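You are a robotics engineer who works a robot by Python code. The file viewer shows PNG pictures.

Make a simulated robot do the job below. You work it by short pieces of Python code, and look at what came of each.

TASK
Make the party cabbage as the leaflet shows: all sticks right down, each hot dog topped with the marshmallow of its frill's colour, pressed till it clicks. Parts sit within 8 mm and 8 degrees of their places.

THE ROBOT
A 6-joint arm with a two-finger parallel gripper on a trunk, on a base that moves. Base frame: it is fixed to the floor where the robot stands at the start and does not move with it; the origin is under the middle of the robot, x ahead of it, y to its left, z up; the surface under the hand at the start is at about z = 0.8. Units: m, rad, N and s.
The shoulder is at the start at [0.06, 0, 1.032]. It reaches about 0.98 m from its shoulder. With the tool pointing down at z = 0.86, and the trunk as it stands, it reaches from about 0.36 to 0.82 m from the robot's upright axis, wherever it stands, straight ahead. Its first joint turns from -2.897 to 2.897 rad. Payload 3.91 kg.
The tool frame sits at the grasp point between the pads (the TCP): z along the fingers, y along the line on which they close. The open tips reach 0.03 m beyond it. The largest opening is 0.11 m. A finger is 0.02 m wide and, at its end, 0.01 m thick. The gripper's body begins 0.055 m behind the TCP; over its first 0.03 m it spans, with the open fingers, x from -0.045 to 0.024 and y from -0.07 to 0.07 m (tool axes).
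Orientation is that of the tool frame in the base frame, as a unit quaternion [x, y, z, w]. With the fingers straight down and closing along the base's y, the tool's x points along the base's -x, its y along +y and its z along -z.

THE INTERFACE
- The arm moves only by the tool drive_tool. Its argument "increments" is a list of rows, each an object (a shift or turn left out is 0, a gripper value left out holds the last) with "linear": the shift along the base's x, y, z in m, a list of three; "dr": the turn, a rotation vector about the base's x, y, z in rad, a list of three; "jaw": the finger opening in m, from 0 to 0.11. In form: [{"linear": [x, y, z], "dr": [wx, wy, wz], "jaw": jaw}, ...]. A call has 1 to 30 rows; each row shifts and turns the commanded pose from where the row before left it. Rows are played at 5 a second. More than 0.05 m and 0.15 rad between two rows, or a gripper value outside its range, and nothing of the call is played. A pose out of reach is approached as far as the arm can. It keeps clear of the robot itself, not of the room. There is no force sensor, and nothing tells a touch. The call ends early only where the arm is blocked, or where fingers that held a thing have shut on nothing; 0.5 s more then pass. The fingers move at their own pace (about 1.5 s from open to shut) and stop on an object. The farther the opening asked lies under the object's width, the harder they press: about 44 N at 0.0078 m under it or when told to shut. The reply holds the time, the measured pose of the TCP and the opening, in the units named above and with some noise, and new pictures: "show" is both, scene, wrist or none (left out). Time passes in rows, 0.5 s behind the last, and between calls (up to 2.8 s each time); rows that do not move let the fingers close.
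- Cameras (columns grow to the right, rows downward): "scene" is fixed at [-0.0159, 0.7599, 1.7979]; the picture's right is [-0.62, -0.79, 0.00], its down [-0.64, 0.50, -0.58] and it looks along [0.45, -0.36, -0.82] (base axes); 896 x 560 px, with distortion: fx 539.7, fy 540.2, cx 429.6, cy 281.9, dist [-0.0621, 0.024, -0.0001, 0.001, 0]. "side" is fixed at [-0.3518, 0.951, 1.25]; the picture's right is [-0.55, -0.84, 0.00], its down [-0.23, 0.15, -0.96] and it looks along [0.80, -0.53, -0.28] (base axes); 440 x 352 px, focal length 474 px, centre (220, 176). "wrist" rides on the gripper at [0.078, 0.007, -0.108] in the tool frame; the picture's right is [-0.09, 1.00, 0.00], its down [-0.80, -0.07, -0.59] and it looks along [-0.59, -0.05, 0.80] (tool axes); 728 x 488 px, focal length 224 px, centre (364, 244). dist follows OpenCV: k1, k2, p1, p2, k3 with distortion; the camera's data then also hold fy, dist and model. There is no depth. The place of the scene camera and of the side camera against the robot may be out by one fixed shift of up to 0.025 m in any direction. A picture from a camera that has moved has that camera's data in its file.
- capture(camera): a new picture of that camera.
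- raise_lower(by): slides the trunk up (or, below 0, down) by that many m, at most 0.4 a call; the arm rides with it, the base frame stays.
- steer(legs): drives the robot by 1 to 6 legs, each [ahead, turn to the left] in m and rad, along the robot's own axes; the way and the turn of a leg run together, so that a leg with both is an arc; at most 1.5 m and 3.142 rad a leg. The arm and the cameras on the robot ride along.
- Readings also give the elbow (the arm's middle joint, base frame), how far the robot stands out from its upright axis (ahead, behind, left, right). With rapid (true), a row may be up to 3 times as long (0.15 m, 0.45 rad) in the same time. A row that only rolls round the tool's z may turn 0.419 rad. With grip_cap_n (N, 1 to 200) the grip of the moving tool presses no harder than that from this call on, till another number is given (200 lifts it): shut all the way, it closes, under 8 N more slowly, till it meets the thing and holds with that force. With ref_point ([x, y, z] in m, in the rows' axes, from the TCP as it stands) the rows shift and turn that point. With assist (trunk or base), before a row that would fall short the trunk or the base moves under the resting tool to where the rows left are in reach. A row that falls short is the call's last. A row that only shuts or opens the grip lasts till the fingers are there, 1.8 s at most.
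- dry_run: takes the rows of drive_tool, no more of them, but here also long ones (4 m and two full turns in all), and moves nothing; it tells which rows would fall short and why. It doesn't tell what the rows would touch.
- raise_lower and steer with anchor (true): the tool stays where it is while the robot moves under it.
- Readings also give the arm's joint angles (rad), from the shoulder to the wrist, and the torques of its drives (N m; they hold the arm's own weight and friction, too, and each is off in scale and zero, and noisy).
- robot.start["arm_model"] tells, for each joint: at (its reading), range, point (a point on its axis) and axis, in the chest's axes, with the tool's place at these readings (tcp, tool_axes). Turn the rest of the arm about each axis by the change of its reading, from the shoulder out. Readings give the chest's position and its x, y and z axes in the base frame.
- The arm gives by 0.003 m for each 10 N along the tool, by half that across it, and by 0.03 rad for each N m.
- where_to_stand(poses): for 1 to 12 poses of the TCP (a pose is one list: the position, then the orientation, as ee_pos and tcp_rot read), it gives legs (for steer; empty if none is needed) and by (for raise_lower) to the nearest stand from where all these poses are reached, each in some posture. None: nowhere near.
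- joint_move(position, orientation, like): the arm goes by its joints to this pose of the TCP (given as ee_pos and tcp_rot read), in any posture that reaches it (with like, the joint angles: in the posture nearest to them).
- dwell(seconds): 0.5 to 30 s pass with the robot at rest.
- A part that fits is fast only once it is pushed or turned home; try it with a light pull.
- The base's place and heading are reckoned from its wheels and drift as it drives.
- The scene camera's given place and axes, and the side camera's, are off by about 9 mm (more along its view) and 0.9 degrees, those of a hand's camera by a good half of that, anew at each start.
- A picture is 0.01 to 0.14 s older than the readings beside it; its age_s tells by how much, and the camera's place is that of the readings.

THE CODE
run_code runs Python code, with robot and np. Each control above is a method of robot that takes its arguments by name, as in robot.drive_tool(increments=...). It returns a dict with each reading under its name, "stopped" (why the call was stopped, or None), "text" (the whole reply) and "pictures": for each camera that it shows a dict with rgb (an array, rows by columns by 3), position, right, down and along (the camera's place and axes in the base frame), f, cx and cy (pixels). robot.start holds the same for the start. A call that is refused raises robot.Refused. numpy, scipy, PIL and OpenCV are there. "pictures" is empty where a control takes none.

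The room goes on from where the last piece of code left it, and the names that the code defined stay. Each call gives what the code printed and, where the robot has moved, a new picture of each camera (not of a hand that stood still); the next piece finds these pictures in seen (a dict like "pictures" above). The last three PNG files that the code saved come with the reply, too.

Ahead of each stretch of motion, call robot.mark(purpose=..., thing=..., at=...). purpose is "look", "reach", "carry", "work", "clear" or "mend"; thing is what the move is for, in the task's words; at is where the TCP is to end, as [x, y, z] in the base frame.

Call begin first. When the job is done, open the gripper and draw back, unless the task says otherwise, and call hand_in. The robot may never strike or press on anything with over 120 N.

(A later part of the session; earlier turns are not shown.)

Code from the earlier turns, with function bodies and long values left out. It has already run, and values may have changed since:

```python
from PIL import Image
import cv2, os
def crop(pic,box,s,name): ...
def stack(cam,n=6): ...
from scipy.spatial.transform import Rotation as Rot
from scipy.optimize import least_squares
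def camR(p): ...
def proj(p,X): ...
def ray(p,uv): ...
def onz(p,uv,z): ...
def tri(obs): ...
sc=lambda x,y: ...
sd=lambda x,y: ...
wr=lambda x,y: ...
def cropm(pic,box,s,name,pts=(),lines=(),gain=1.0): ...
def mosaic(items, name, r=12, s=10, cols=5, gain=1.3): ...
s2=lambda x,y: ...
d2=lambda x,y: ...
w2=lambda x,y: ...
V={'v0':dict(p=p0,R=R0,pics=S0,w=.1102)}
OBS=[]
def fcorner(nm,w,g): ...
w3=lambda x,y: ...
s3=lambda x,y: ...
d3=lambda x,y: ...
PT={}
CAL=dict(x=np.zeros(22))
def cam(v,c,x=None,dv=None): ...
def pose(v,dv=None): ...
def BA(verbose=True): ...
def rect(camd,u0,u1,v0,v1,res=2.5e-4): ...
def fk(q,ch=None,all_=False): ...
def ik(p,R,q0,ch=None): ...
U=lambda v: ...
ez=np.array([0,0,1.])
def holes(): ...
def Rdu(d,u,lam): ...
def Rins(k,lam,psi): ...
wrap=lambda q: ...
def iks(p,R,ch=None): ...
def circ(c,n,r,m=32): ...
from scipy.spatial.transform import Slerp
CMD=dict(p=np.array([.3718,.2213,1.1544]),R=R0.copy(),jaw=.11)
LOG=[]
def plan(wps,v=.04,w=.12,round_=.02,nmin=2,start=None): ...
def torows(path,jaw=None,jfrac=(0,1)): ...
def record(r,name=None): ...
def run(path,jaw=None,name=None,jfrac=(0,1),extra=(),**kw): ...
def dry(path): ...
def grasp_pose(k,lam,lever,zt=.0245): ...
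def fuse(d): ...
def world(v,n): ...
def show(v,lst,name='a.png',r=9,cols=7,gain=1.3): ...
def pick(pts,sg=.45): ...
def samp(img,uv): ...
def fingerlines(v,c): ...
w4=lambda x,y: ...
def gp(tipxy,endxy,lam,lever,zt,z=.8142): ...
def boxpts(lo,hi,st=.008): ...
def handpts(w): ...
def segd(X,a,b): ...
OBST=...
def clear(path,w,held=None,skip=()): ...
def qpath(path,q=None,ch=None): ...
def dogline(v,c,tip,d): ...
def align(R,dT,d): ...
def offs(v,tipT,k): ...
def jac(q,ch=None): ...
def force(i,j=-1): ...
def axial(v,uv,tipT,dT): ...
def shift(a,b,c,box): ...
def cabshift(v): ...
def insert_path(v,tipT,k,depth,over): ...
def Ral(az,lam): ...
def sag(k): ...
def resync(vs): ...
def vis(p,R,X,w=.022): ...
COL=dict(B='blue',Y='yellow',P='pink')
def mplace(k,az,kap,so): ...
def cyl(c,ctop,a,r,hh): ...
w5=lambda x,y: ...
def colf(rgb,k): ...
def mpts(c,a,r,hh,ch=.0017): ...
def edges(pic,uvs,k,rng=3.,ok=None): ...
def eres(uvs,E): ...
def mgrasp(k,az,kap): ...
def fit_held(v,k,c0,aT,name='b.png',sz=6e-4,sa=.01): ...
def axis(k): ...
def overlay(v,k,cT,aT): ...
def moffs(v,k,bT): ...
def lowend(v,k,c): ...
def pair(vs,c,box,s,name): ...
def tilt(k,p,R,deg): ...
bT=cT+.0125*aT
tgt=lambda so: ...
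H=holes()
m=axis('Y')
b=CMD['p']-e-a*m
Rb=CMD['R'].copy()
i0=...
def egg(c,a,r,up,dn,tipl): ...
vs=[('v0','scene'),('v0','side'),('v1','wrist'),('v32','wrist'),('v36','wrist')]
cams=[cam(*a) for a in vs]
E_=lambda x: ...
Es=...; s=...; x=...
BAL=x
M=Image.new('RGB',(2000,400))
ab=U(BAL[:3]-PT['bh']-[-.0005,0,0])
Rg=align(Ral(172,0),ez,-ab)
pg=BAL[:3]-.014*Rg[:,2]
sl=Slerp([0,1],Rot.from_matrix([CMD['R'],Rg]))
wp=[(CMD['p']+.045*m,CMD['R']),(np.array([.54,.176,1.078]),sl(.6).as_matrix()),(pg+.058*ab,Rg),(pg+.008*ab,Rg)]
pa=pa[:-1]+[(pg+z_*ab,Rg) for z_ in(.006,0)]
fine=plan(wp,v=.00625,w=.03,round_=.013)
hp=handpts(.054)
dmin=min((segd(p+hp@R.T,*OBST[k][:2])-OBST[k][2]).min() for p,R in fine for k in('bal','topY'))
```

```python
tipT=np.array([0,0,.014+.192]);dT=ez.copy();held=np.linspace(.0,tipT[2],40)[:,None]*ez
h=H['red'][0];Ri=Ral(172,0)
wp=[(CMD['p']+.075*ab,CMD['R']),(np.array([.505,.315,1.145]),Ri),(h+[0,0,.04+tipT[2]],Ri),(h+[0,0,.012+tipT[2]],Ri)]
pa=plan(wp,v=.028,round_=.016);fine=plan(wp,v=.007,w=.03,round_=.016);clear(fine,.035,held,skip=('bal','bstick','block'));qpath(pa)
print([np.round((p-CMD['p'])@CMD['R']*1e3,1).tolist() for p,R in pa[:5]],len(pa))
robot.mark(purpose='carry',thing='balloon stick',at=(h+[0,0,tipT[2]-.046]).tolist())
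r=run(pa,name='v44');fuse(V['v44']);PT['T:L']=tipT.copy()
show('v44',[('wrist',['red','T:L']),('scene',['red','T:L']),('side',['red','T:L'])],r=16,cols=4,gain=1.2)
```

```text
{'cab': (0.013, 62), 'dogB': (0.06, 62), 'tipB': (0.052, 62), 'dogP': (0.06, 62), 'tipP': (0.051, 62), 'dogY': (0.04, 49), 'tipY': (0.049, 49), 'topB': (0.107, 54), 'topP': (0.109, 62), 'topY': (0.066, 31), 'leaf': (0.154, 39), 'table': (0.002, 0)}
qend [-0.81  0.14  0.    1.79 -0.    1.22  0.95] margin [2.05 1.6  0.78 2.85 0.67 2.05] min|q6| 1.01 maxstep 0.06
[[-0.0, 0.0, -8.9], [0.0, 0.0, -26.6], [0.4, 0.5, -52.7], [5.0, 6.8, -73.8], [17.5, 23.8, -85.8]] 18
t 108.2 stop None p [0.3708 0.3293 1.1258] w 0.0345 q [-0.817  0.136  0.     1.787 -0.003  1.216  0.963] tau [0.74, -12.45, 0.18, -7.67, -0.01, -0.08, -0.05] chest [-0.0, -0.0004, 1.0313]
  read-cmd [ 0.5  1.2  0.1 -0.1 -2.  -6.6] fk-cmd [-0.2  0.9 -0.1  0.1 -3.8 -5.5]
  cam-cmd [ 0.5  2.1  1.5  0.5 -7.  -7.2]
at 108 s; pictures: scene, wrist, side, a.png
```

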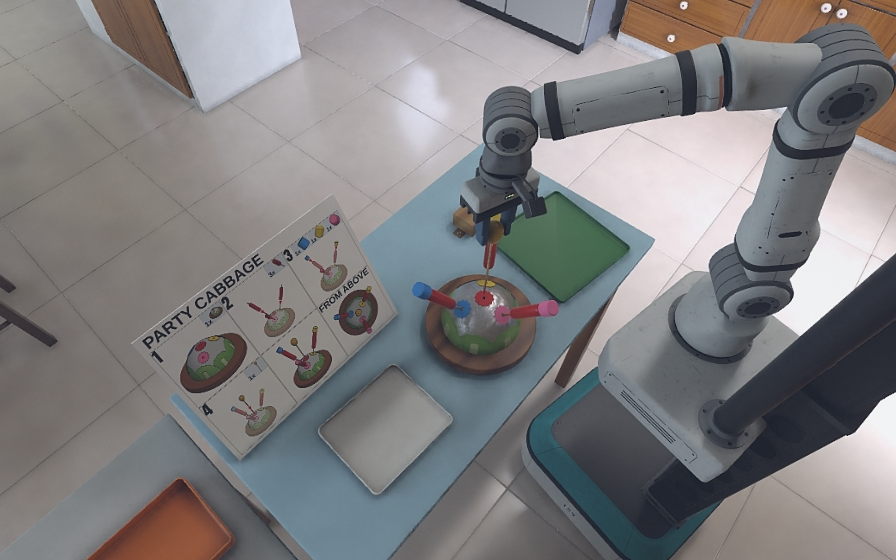

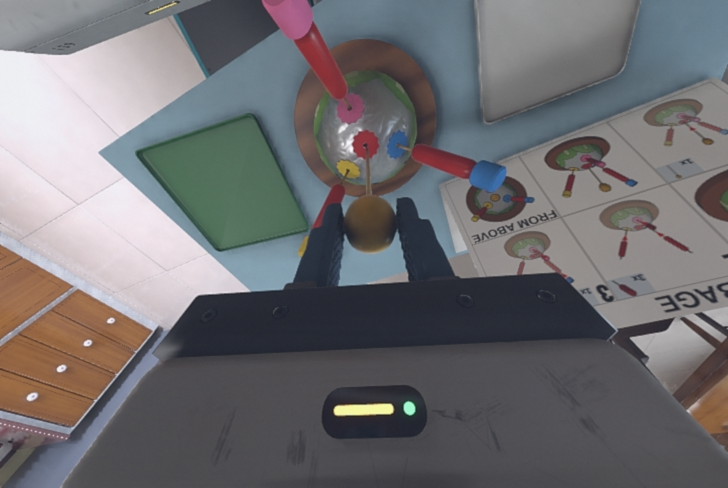

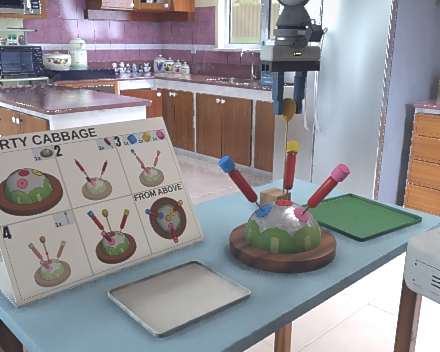

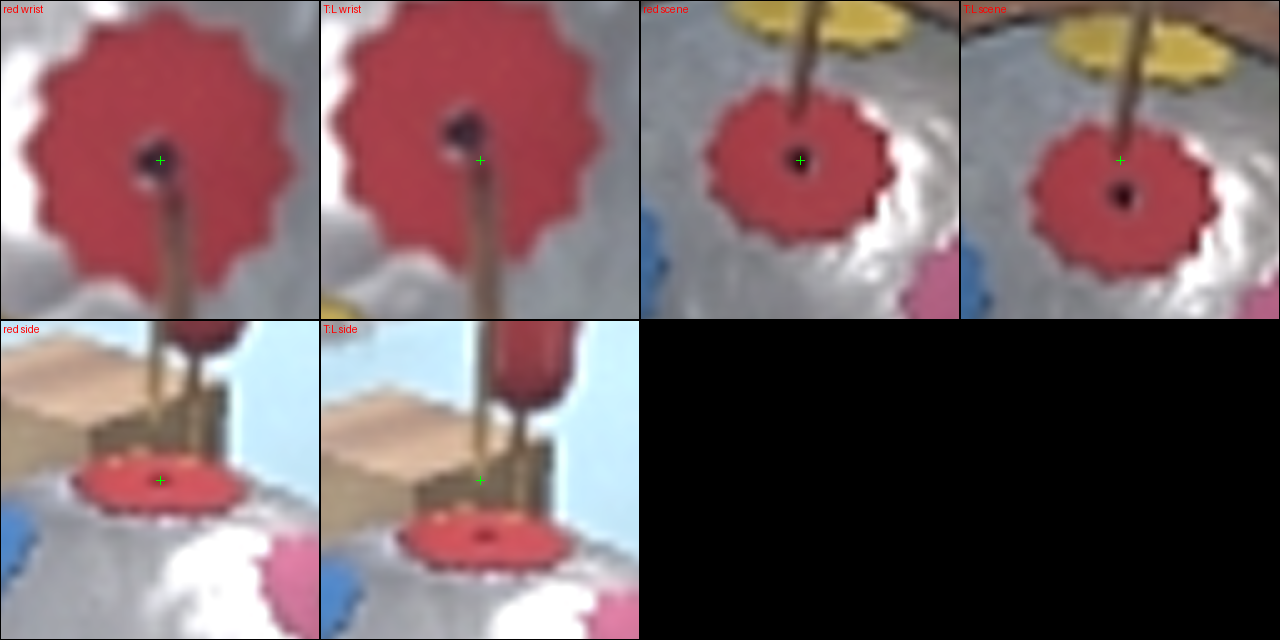

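```python
pick([(155,161,.25),(480,162,.3),(799,160,.25),(1120,160,.4),(160,481,.25),(480,477,.5)]);BA(False);H=holes()
tipT=PT['T:L'].copy();print(tipT,CAL['sP']['T:L']);e=offs('v44',tipT,'red');h,n=H['red'];assert np.linalg.norm(e)<.004
p_,R_=pose('v44');a=(p_+R_@tipT-h)@n;b=CMD['p']-e-a*n;i0=len(LOG)-1;Rb=CMD['R'].copy()
robot.mark(purpose='work',thing='balloon stick',at=(b-.046*n).tolist())
r=run([(b+s*n,Rb) for s in(.01,.005,.001,-.003,-.007)],name='v45');fuse(V['v45']);offs('v45',tipT,'red');print(force(i0)@-n)
show('v45',[('wrist',['red']),('scene',['red']),('side',['red'])],r=20,cols=3,gain=1.2);print(shift('v44','v45','wrist',(350,200,392,250)))
```

```text
[ 0.     -0.      0.2052] [0.0005 0.0004 0.0012]
along 13.23 lat y 1.92 lat u 0.71 u [ 0.99 -0.15  0.  ] ang 0.24 dv [-0.      0.0003 -0.      0.0006  0.      0.    ]
t 109.7 stop None p [0.3701 0.3267 1.1057] w 0.0345 q [-0.815  0.145  0.     1.833 -0.003  1.161  0.962] tau [0.55, -13.75, 0.13, -7.33, -0.05, -0.11, -0.1] chest [0.0001, -0.0004, 1.0313]
  read-cmd [ 0.8  0.4  0.2 -0.1 -2.  -6.6] fk-cmd [ 0.1  0.6 -0.4  0.1 -3.8 -6.3]
  cam-cmd [ 0.1  1.2 -0.8  0.9 -4.4 -8.6]
along -7.74 lat y -1.05 lat u 0.14 u [ 0.99 -0.15  0.  ] ang 0.2 dv None
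dtau [-0.19 -1.3   0.34 -0.04 -0.03 -0.05] F [-0.2 -0.2  0.6]
-0.6497835523977887
(array([-0.01, -0.13], dtype=float32), 0.988)
at 110 s; pictures: scene, wrist, side, a.png
```

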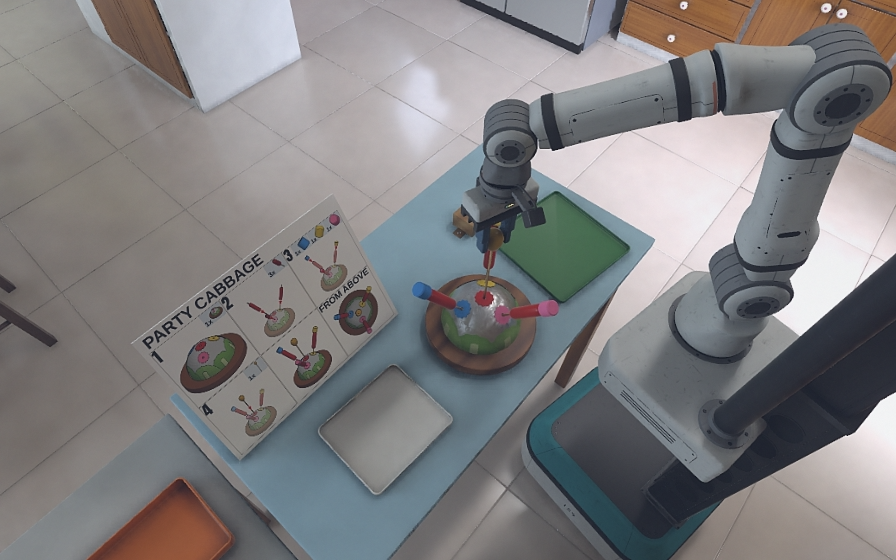

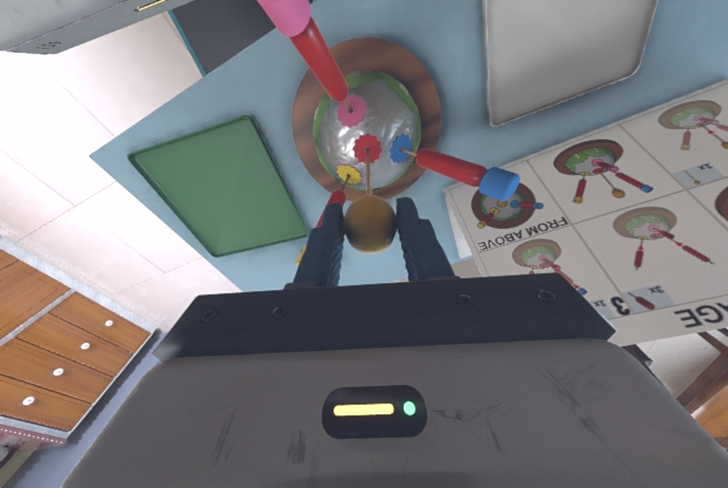

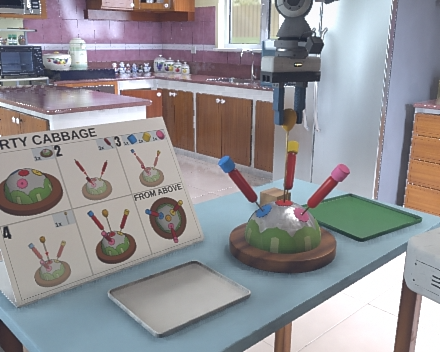

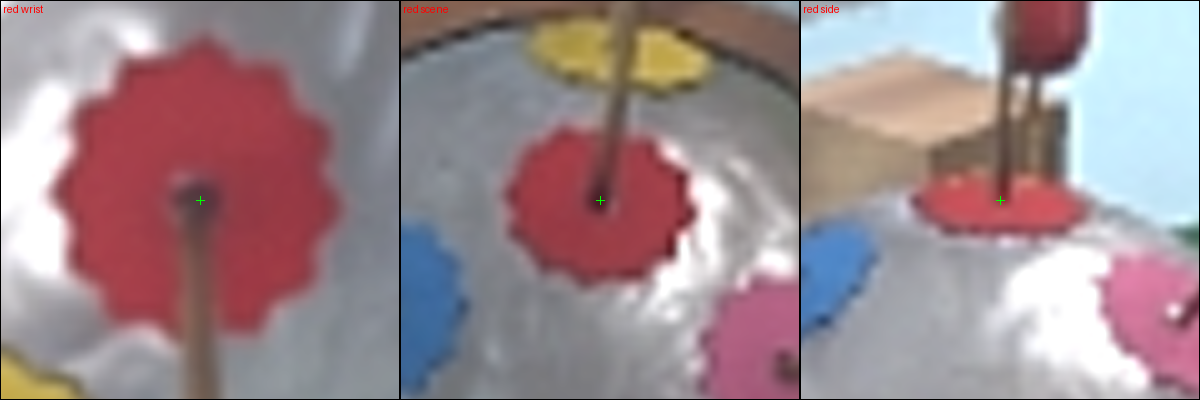

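```python
i0=len(LOG)-1;b=b+.0003*Rb[:,1]
r=run([(b+s*n,Rb) for s in(-.012,-.02,-.029,-.037,-.043,-.047,-.049)],name='v46');fuse(V['v46']);offs('v46',tipT,'red');print(force(i0)@-n)
print(shift('v44','v46','wrist',(350,200,392,250)));cabshift('v46')
pair(['v45','v46'],'wrist',(320,120,420,260),6,'a.png')
```

```text
t 111.3 stop None p [0.3701 0.3269 1.0677] w 0.0345 q [-0.815  0.18   0.     1.901 -0.003  1.058  0.962] tau [0.03, -8.14, 0.0, -4.08, -0.11, -0.25, 0.01] chest [-0.0004, -0.0008, 1.0316]
  read-cmd [ 0.7  0.3  4.2  1.7 -4.1 -6.6] fk-cmd [-0.3  0.   2.5  0.2 -3.7 -6. ]
  cam-cmd [-1.   0.2  3.9  0.1 -6.3 -7.4]
along -46.01 lat y -1.31 lat u -0.12 u [ 0.99 -0.15  0.  ] ang 0.25 dv None
dtau [-0.52  5.61  3.25 -0.06 -0.14  0.11] F [  0.5   0.8 -11.2]
11.238535996300838
(array([-0.28,  0.26], dtype=float32), 0.881)
cab shift px (array([ 0.05, -0.11], dtype=float32), 0.985) (array([ 0.06, -0.13], dtype=float32), 0.98)
at 111 s; pictures: scene, wrist, side, a.png
```

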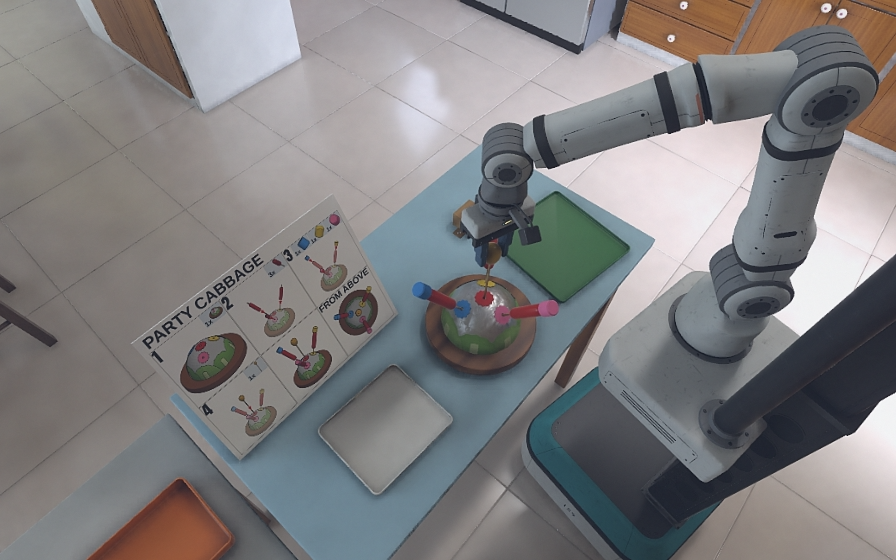

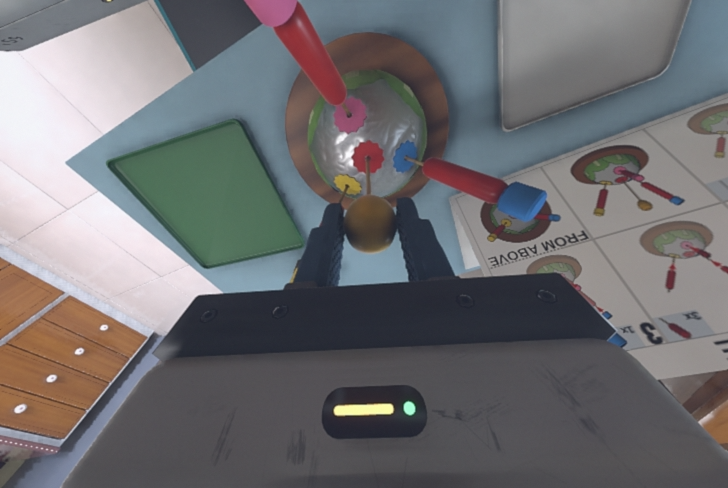

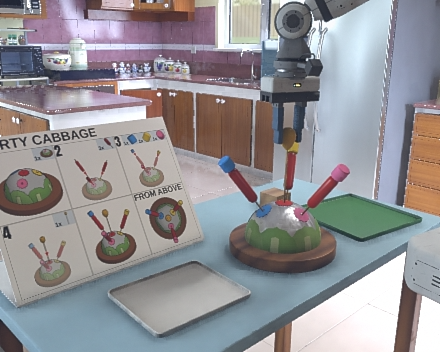

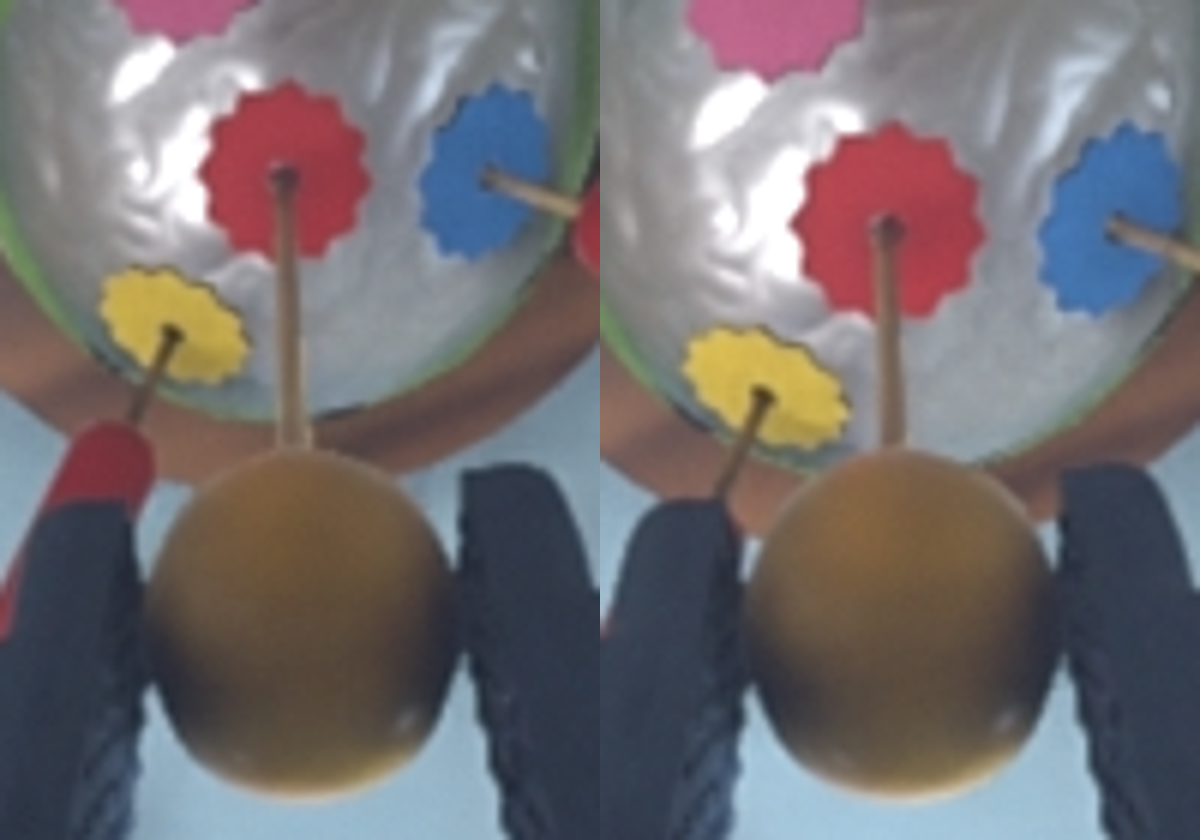

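```python
pend=CMD['p']+[0,0,.12]
robot.mark(purpose='clear',thing='balloon stick',at=pend.tolist())
r=run([(CMD['p']+.0028*n,Rb)],extra=[dict(),dict(jaw=.07)])
r=run(plan([(pend,Rb)],v=.03),jaw=.11,name='v47');fuse(V['v47']);cabshift('v47')
for k,v0_ in(('B','v24'),('P','v32'),('Y','v38')):print(k,'gap before/now',lowend(v0_,k,'side'),lowend('v47',k,'side'),lowend(v0_,k,'scene'),lowend('v47',k,'scene'))
for k in'BYP':
    m=axis(k);x=PT['s'+k]-.0045*m;cams=[cam('v47',c) for c in(('wrist','scene','side') if k!='Y' else('wrist','side'))]+([cam('v43','scene')] if k=='Y' else [])
    for it in range(3):
        Es=[edges(c,proj(c,mpts(x,m,.013,.026)),k) for c in cams]
        s=least_squares(lambda x:np.concatenate([eres(proj(c,mpts(x,m,.013,.026)),E) for c,E in zip(cams,Es) if E]),x,loss='cauchy',f_scale=.5,x_scale=1e-3);x=s.x
    h_,n_=H[COL[k]];d=x-h_;print(k,x,'from frill',(d@n_*1e3).round(1),'sideways',(np.linalg.norm(d-(d@n_)*n_)*1e3).round(1))
x=H['red'][0]+[0,0,.145];cams=[cam('v47',c) for c in('wrist','scene','side')]
for it in range(5):
    Es=[edges(c,proj(c,egg(x,ez,*BAL[3:])),'Y',rng=8 if i==0 and it<2 else 3) for i,c in enumerate(cams)]
    x=least_squares(lambda x:np.concatenate([eres(proj(c,egg(x,ez,*BAL[3:])),E) for c,E in zip(cams,Es) if E]),x,loss='cauchy',f_scale=1,x_scale=1e-3).x
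print('balloon',(x-H['red'][0])*1e3)
pair(['v47'],'side',(205,115,365,285),6,'a.png');pair(['v47'],'wrist',(270,20,480,220),5,'b.png')
```

```text
t 112.6 stop None p [0.3687 0.3272 1.0661] w 0.0702 q [-0.815  0.18   0.     1.902 -0.003  1.056  0.963] tau [0.13, -14.06, 0.23, -7.49, -0.1, -0.02, 0.0] chest [0.0001, -0.0004, 1.0313]
  read-cmd [-0.7  0.6 -0.2 -0.3 -4.  -6.6] fk-cmd [ 0.2  0.5 -1.   1.  -4.3 -7. ]
  cam-cmd [ 1.  -0.3 -0.5 -0.3 -6.  -9. ]
t 114.3 stop None p [0.3695 0.3273 1.1836] w 0.1099 q [-0.815  0.105  0.     1.669 -0.003  1.365  0.962] tau [-0.09, -12.24, 0.06, -8.33, -0.06, 0.05, -0.01] chest [0.0001, -0.0004, 1.0313]
  read-cmd [ 0.1  0.7  0.1 -0.3 -4.  -6.6] fk-cmd [-0.2 -0.1 -0.7  0.  -3.9 -6.9]
  cam-cmd [-0.2  0.2  0.2  0.  -5.6 -6. ]
cab shift px (array([ 0.06, -0.11], dtype=float32), 0.984) (array([ 0.05, -0.11], dtype=float32), 0.979)
B gap before/now 29.2 29.2 22.8 22.8
P gap before/now 27.0 26.6 22.6 22.0
Y gap before/now 31.0 31.4 28.6 26.4
B [0.4094 0.4488 0.9978] from frill 131.9 sideways 6.2
Y [0.4574 0.2333 0.9969] from frill 132.1 sideways 8.1
P [0.2467 0.2998 0.9984] from frill 132.2 sideways 6.0
balloon [ -5.8947  -1.2697 144.4688]
at 114 s; pictures: scene, wrist, side, a.png, b.png
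```

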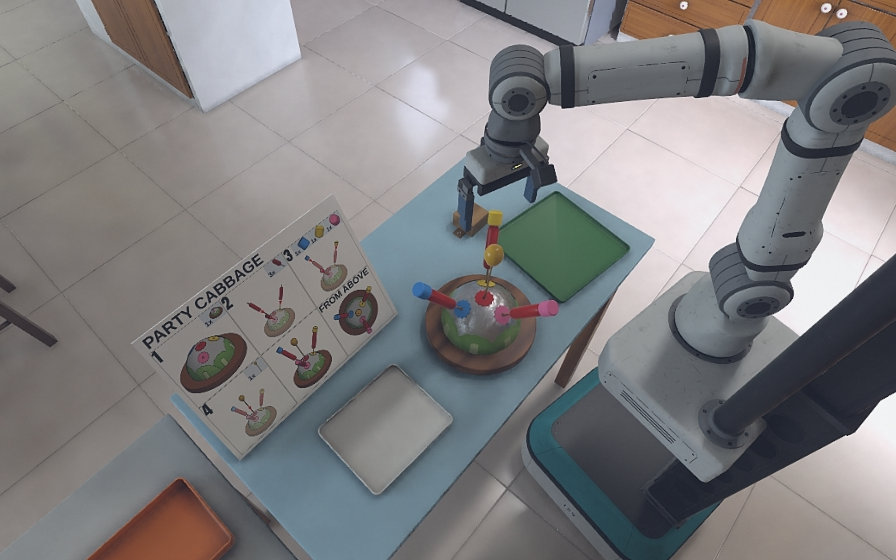

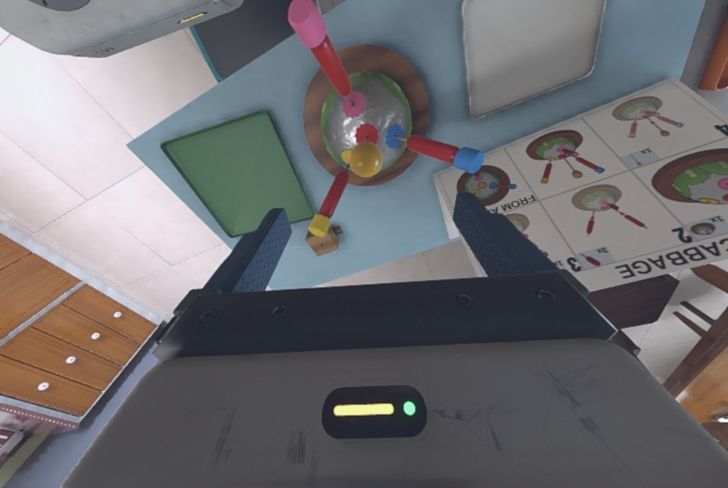

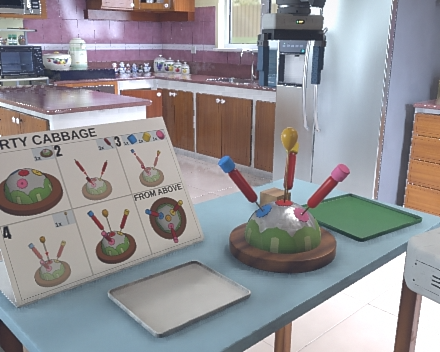

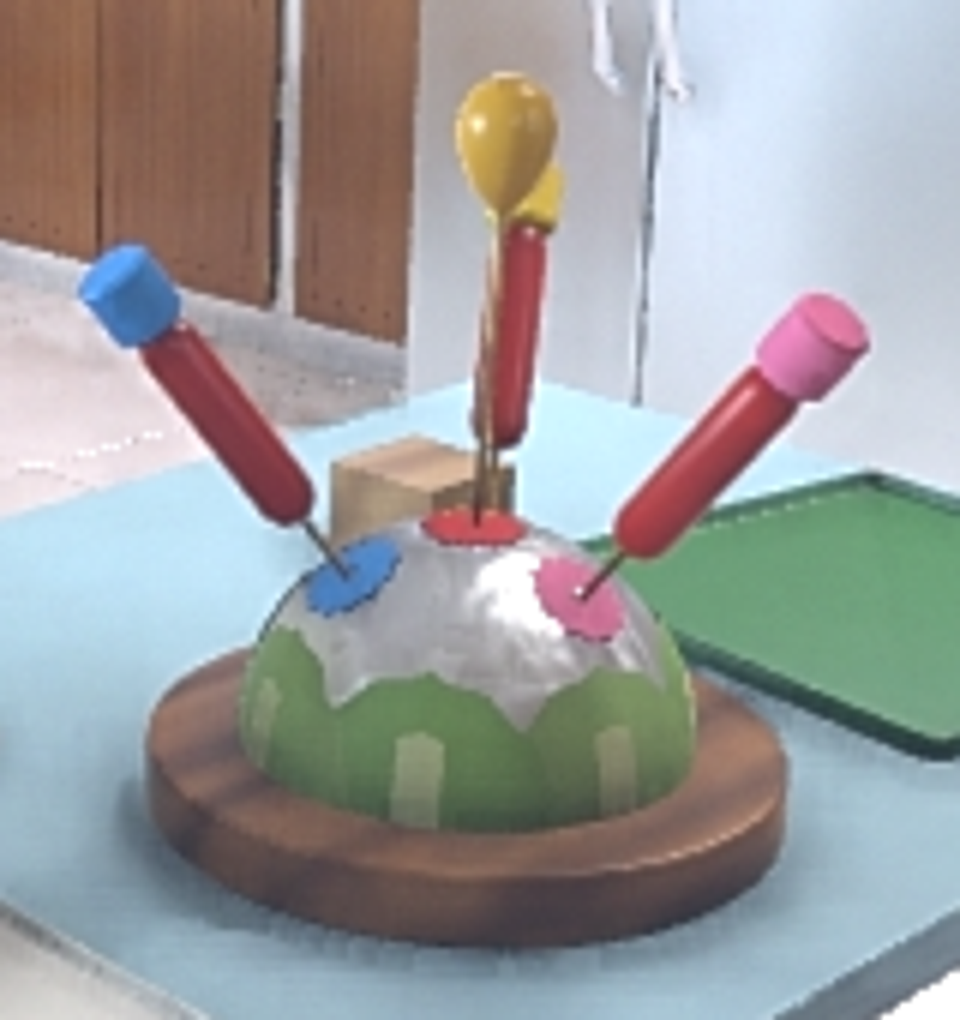

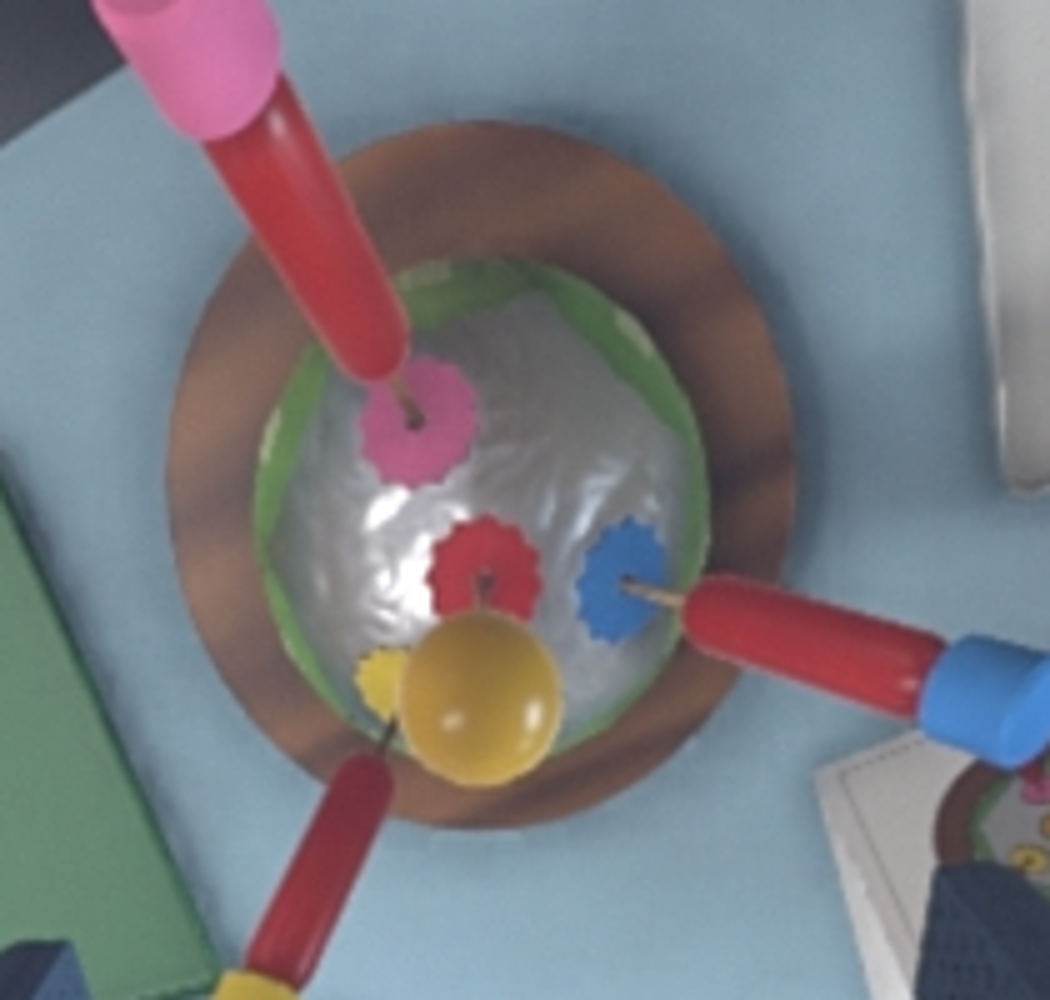

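```python
w6=lambda x,y:np.array([270+x/5,20+y/5])
for k,a in(('red',(485,581)),('pink',(416,420)),('blue',(626,586))): OBS.append(('v47','wrist',k,w6(*a),.35))
BA(False);H=holes()
k='Y';m=axis(k);x=PT['sY']-.0055*m;cams=[cam('v47','wrist'),cam('v47','scene'),cam('v43','side')]
for it in range(3):
    Es=[edges(c,proj(c,mpts(x,m,.013,.026)),k) for c in cams]
    x=least_squares(lambda x:np.concatenate([eres(proj(c,mpts(x,m,.013,.026)),E) for c,E in zip(cams,Es) if E]),x,loss='cauchy',f_scale=.5,x_scale=1e-3).x
h_,n_=H['yellow'];d=x-h_;print(x,d@n_*1e3,np.linalg.norm(d-(d@n_)*n_)*1e3)
for k in'BYP':
    h_,n_=H[COL[k]];d=PT['s'+k]-h_;print(k,'bare tip sideways',np.linalg.norm(d-(d@n_)*n_)*1e3)
print(shift('v38','v43','scene',(478,232,505,275)),shift('v38','v43','side',(280,158,302,195)))
M=Image.new('RGB',(1500,500))
for i,c in enumerate(cams):
    uv=proj(c,x).round().astype(int);M.paste(cropm(c,(uv[0]-20,uv[1]-20,uv[0]+20,uv[1]+20),12.5,None,lines=[cv2.convexHull(proj(c,mpts(x,m,.013,.026)).astype(np.float32))[:,0]]),(500*i,0))
M.save('a.png')
```

```text
[0.4572 0.2339 0.9977] 132.36918142664555 7.191008881819787
B bare tip sideways 6.708375284879735
Y bare tip sideways 6.4233700768459565
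P bare tip sideways 6.504965137608229
(array([-0.09, -0.11], dtype=float32), 0.994) (array([-0.15, -0.04], dtype=float32), 0.995)
at 114 s; pictures: a.png
```

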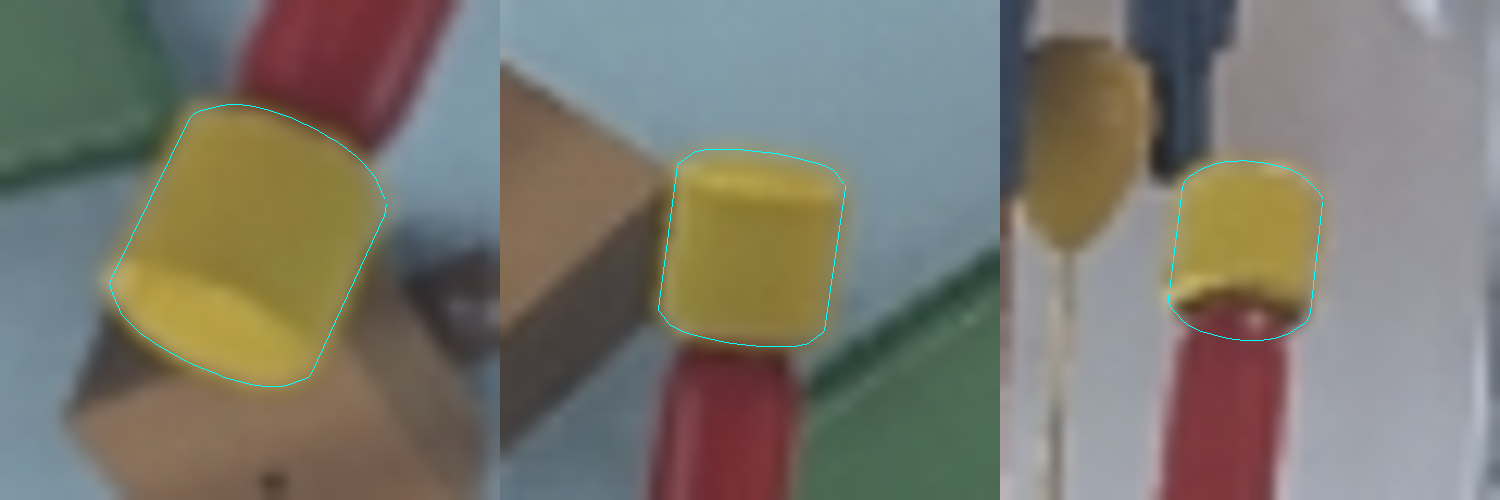

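Request:
hand_in()

```text
Handed in.
```

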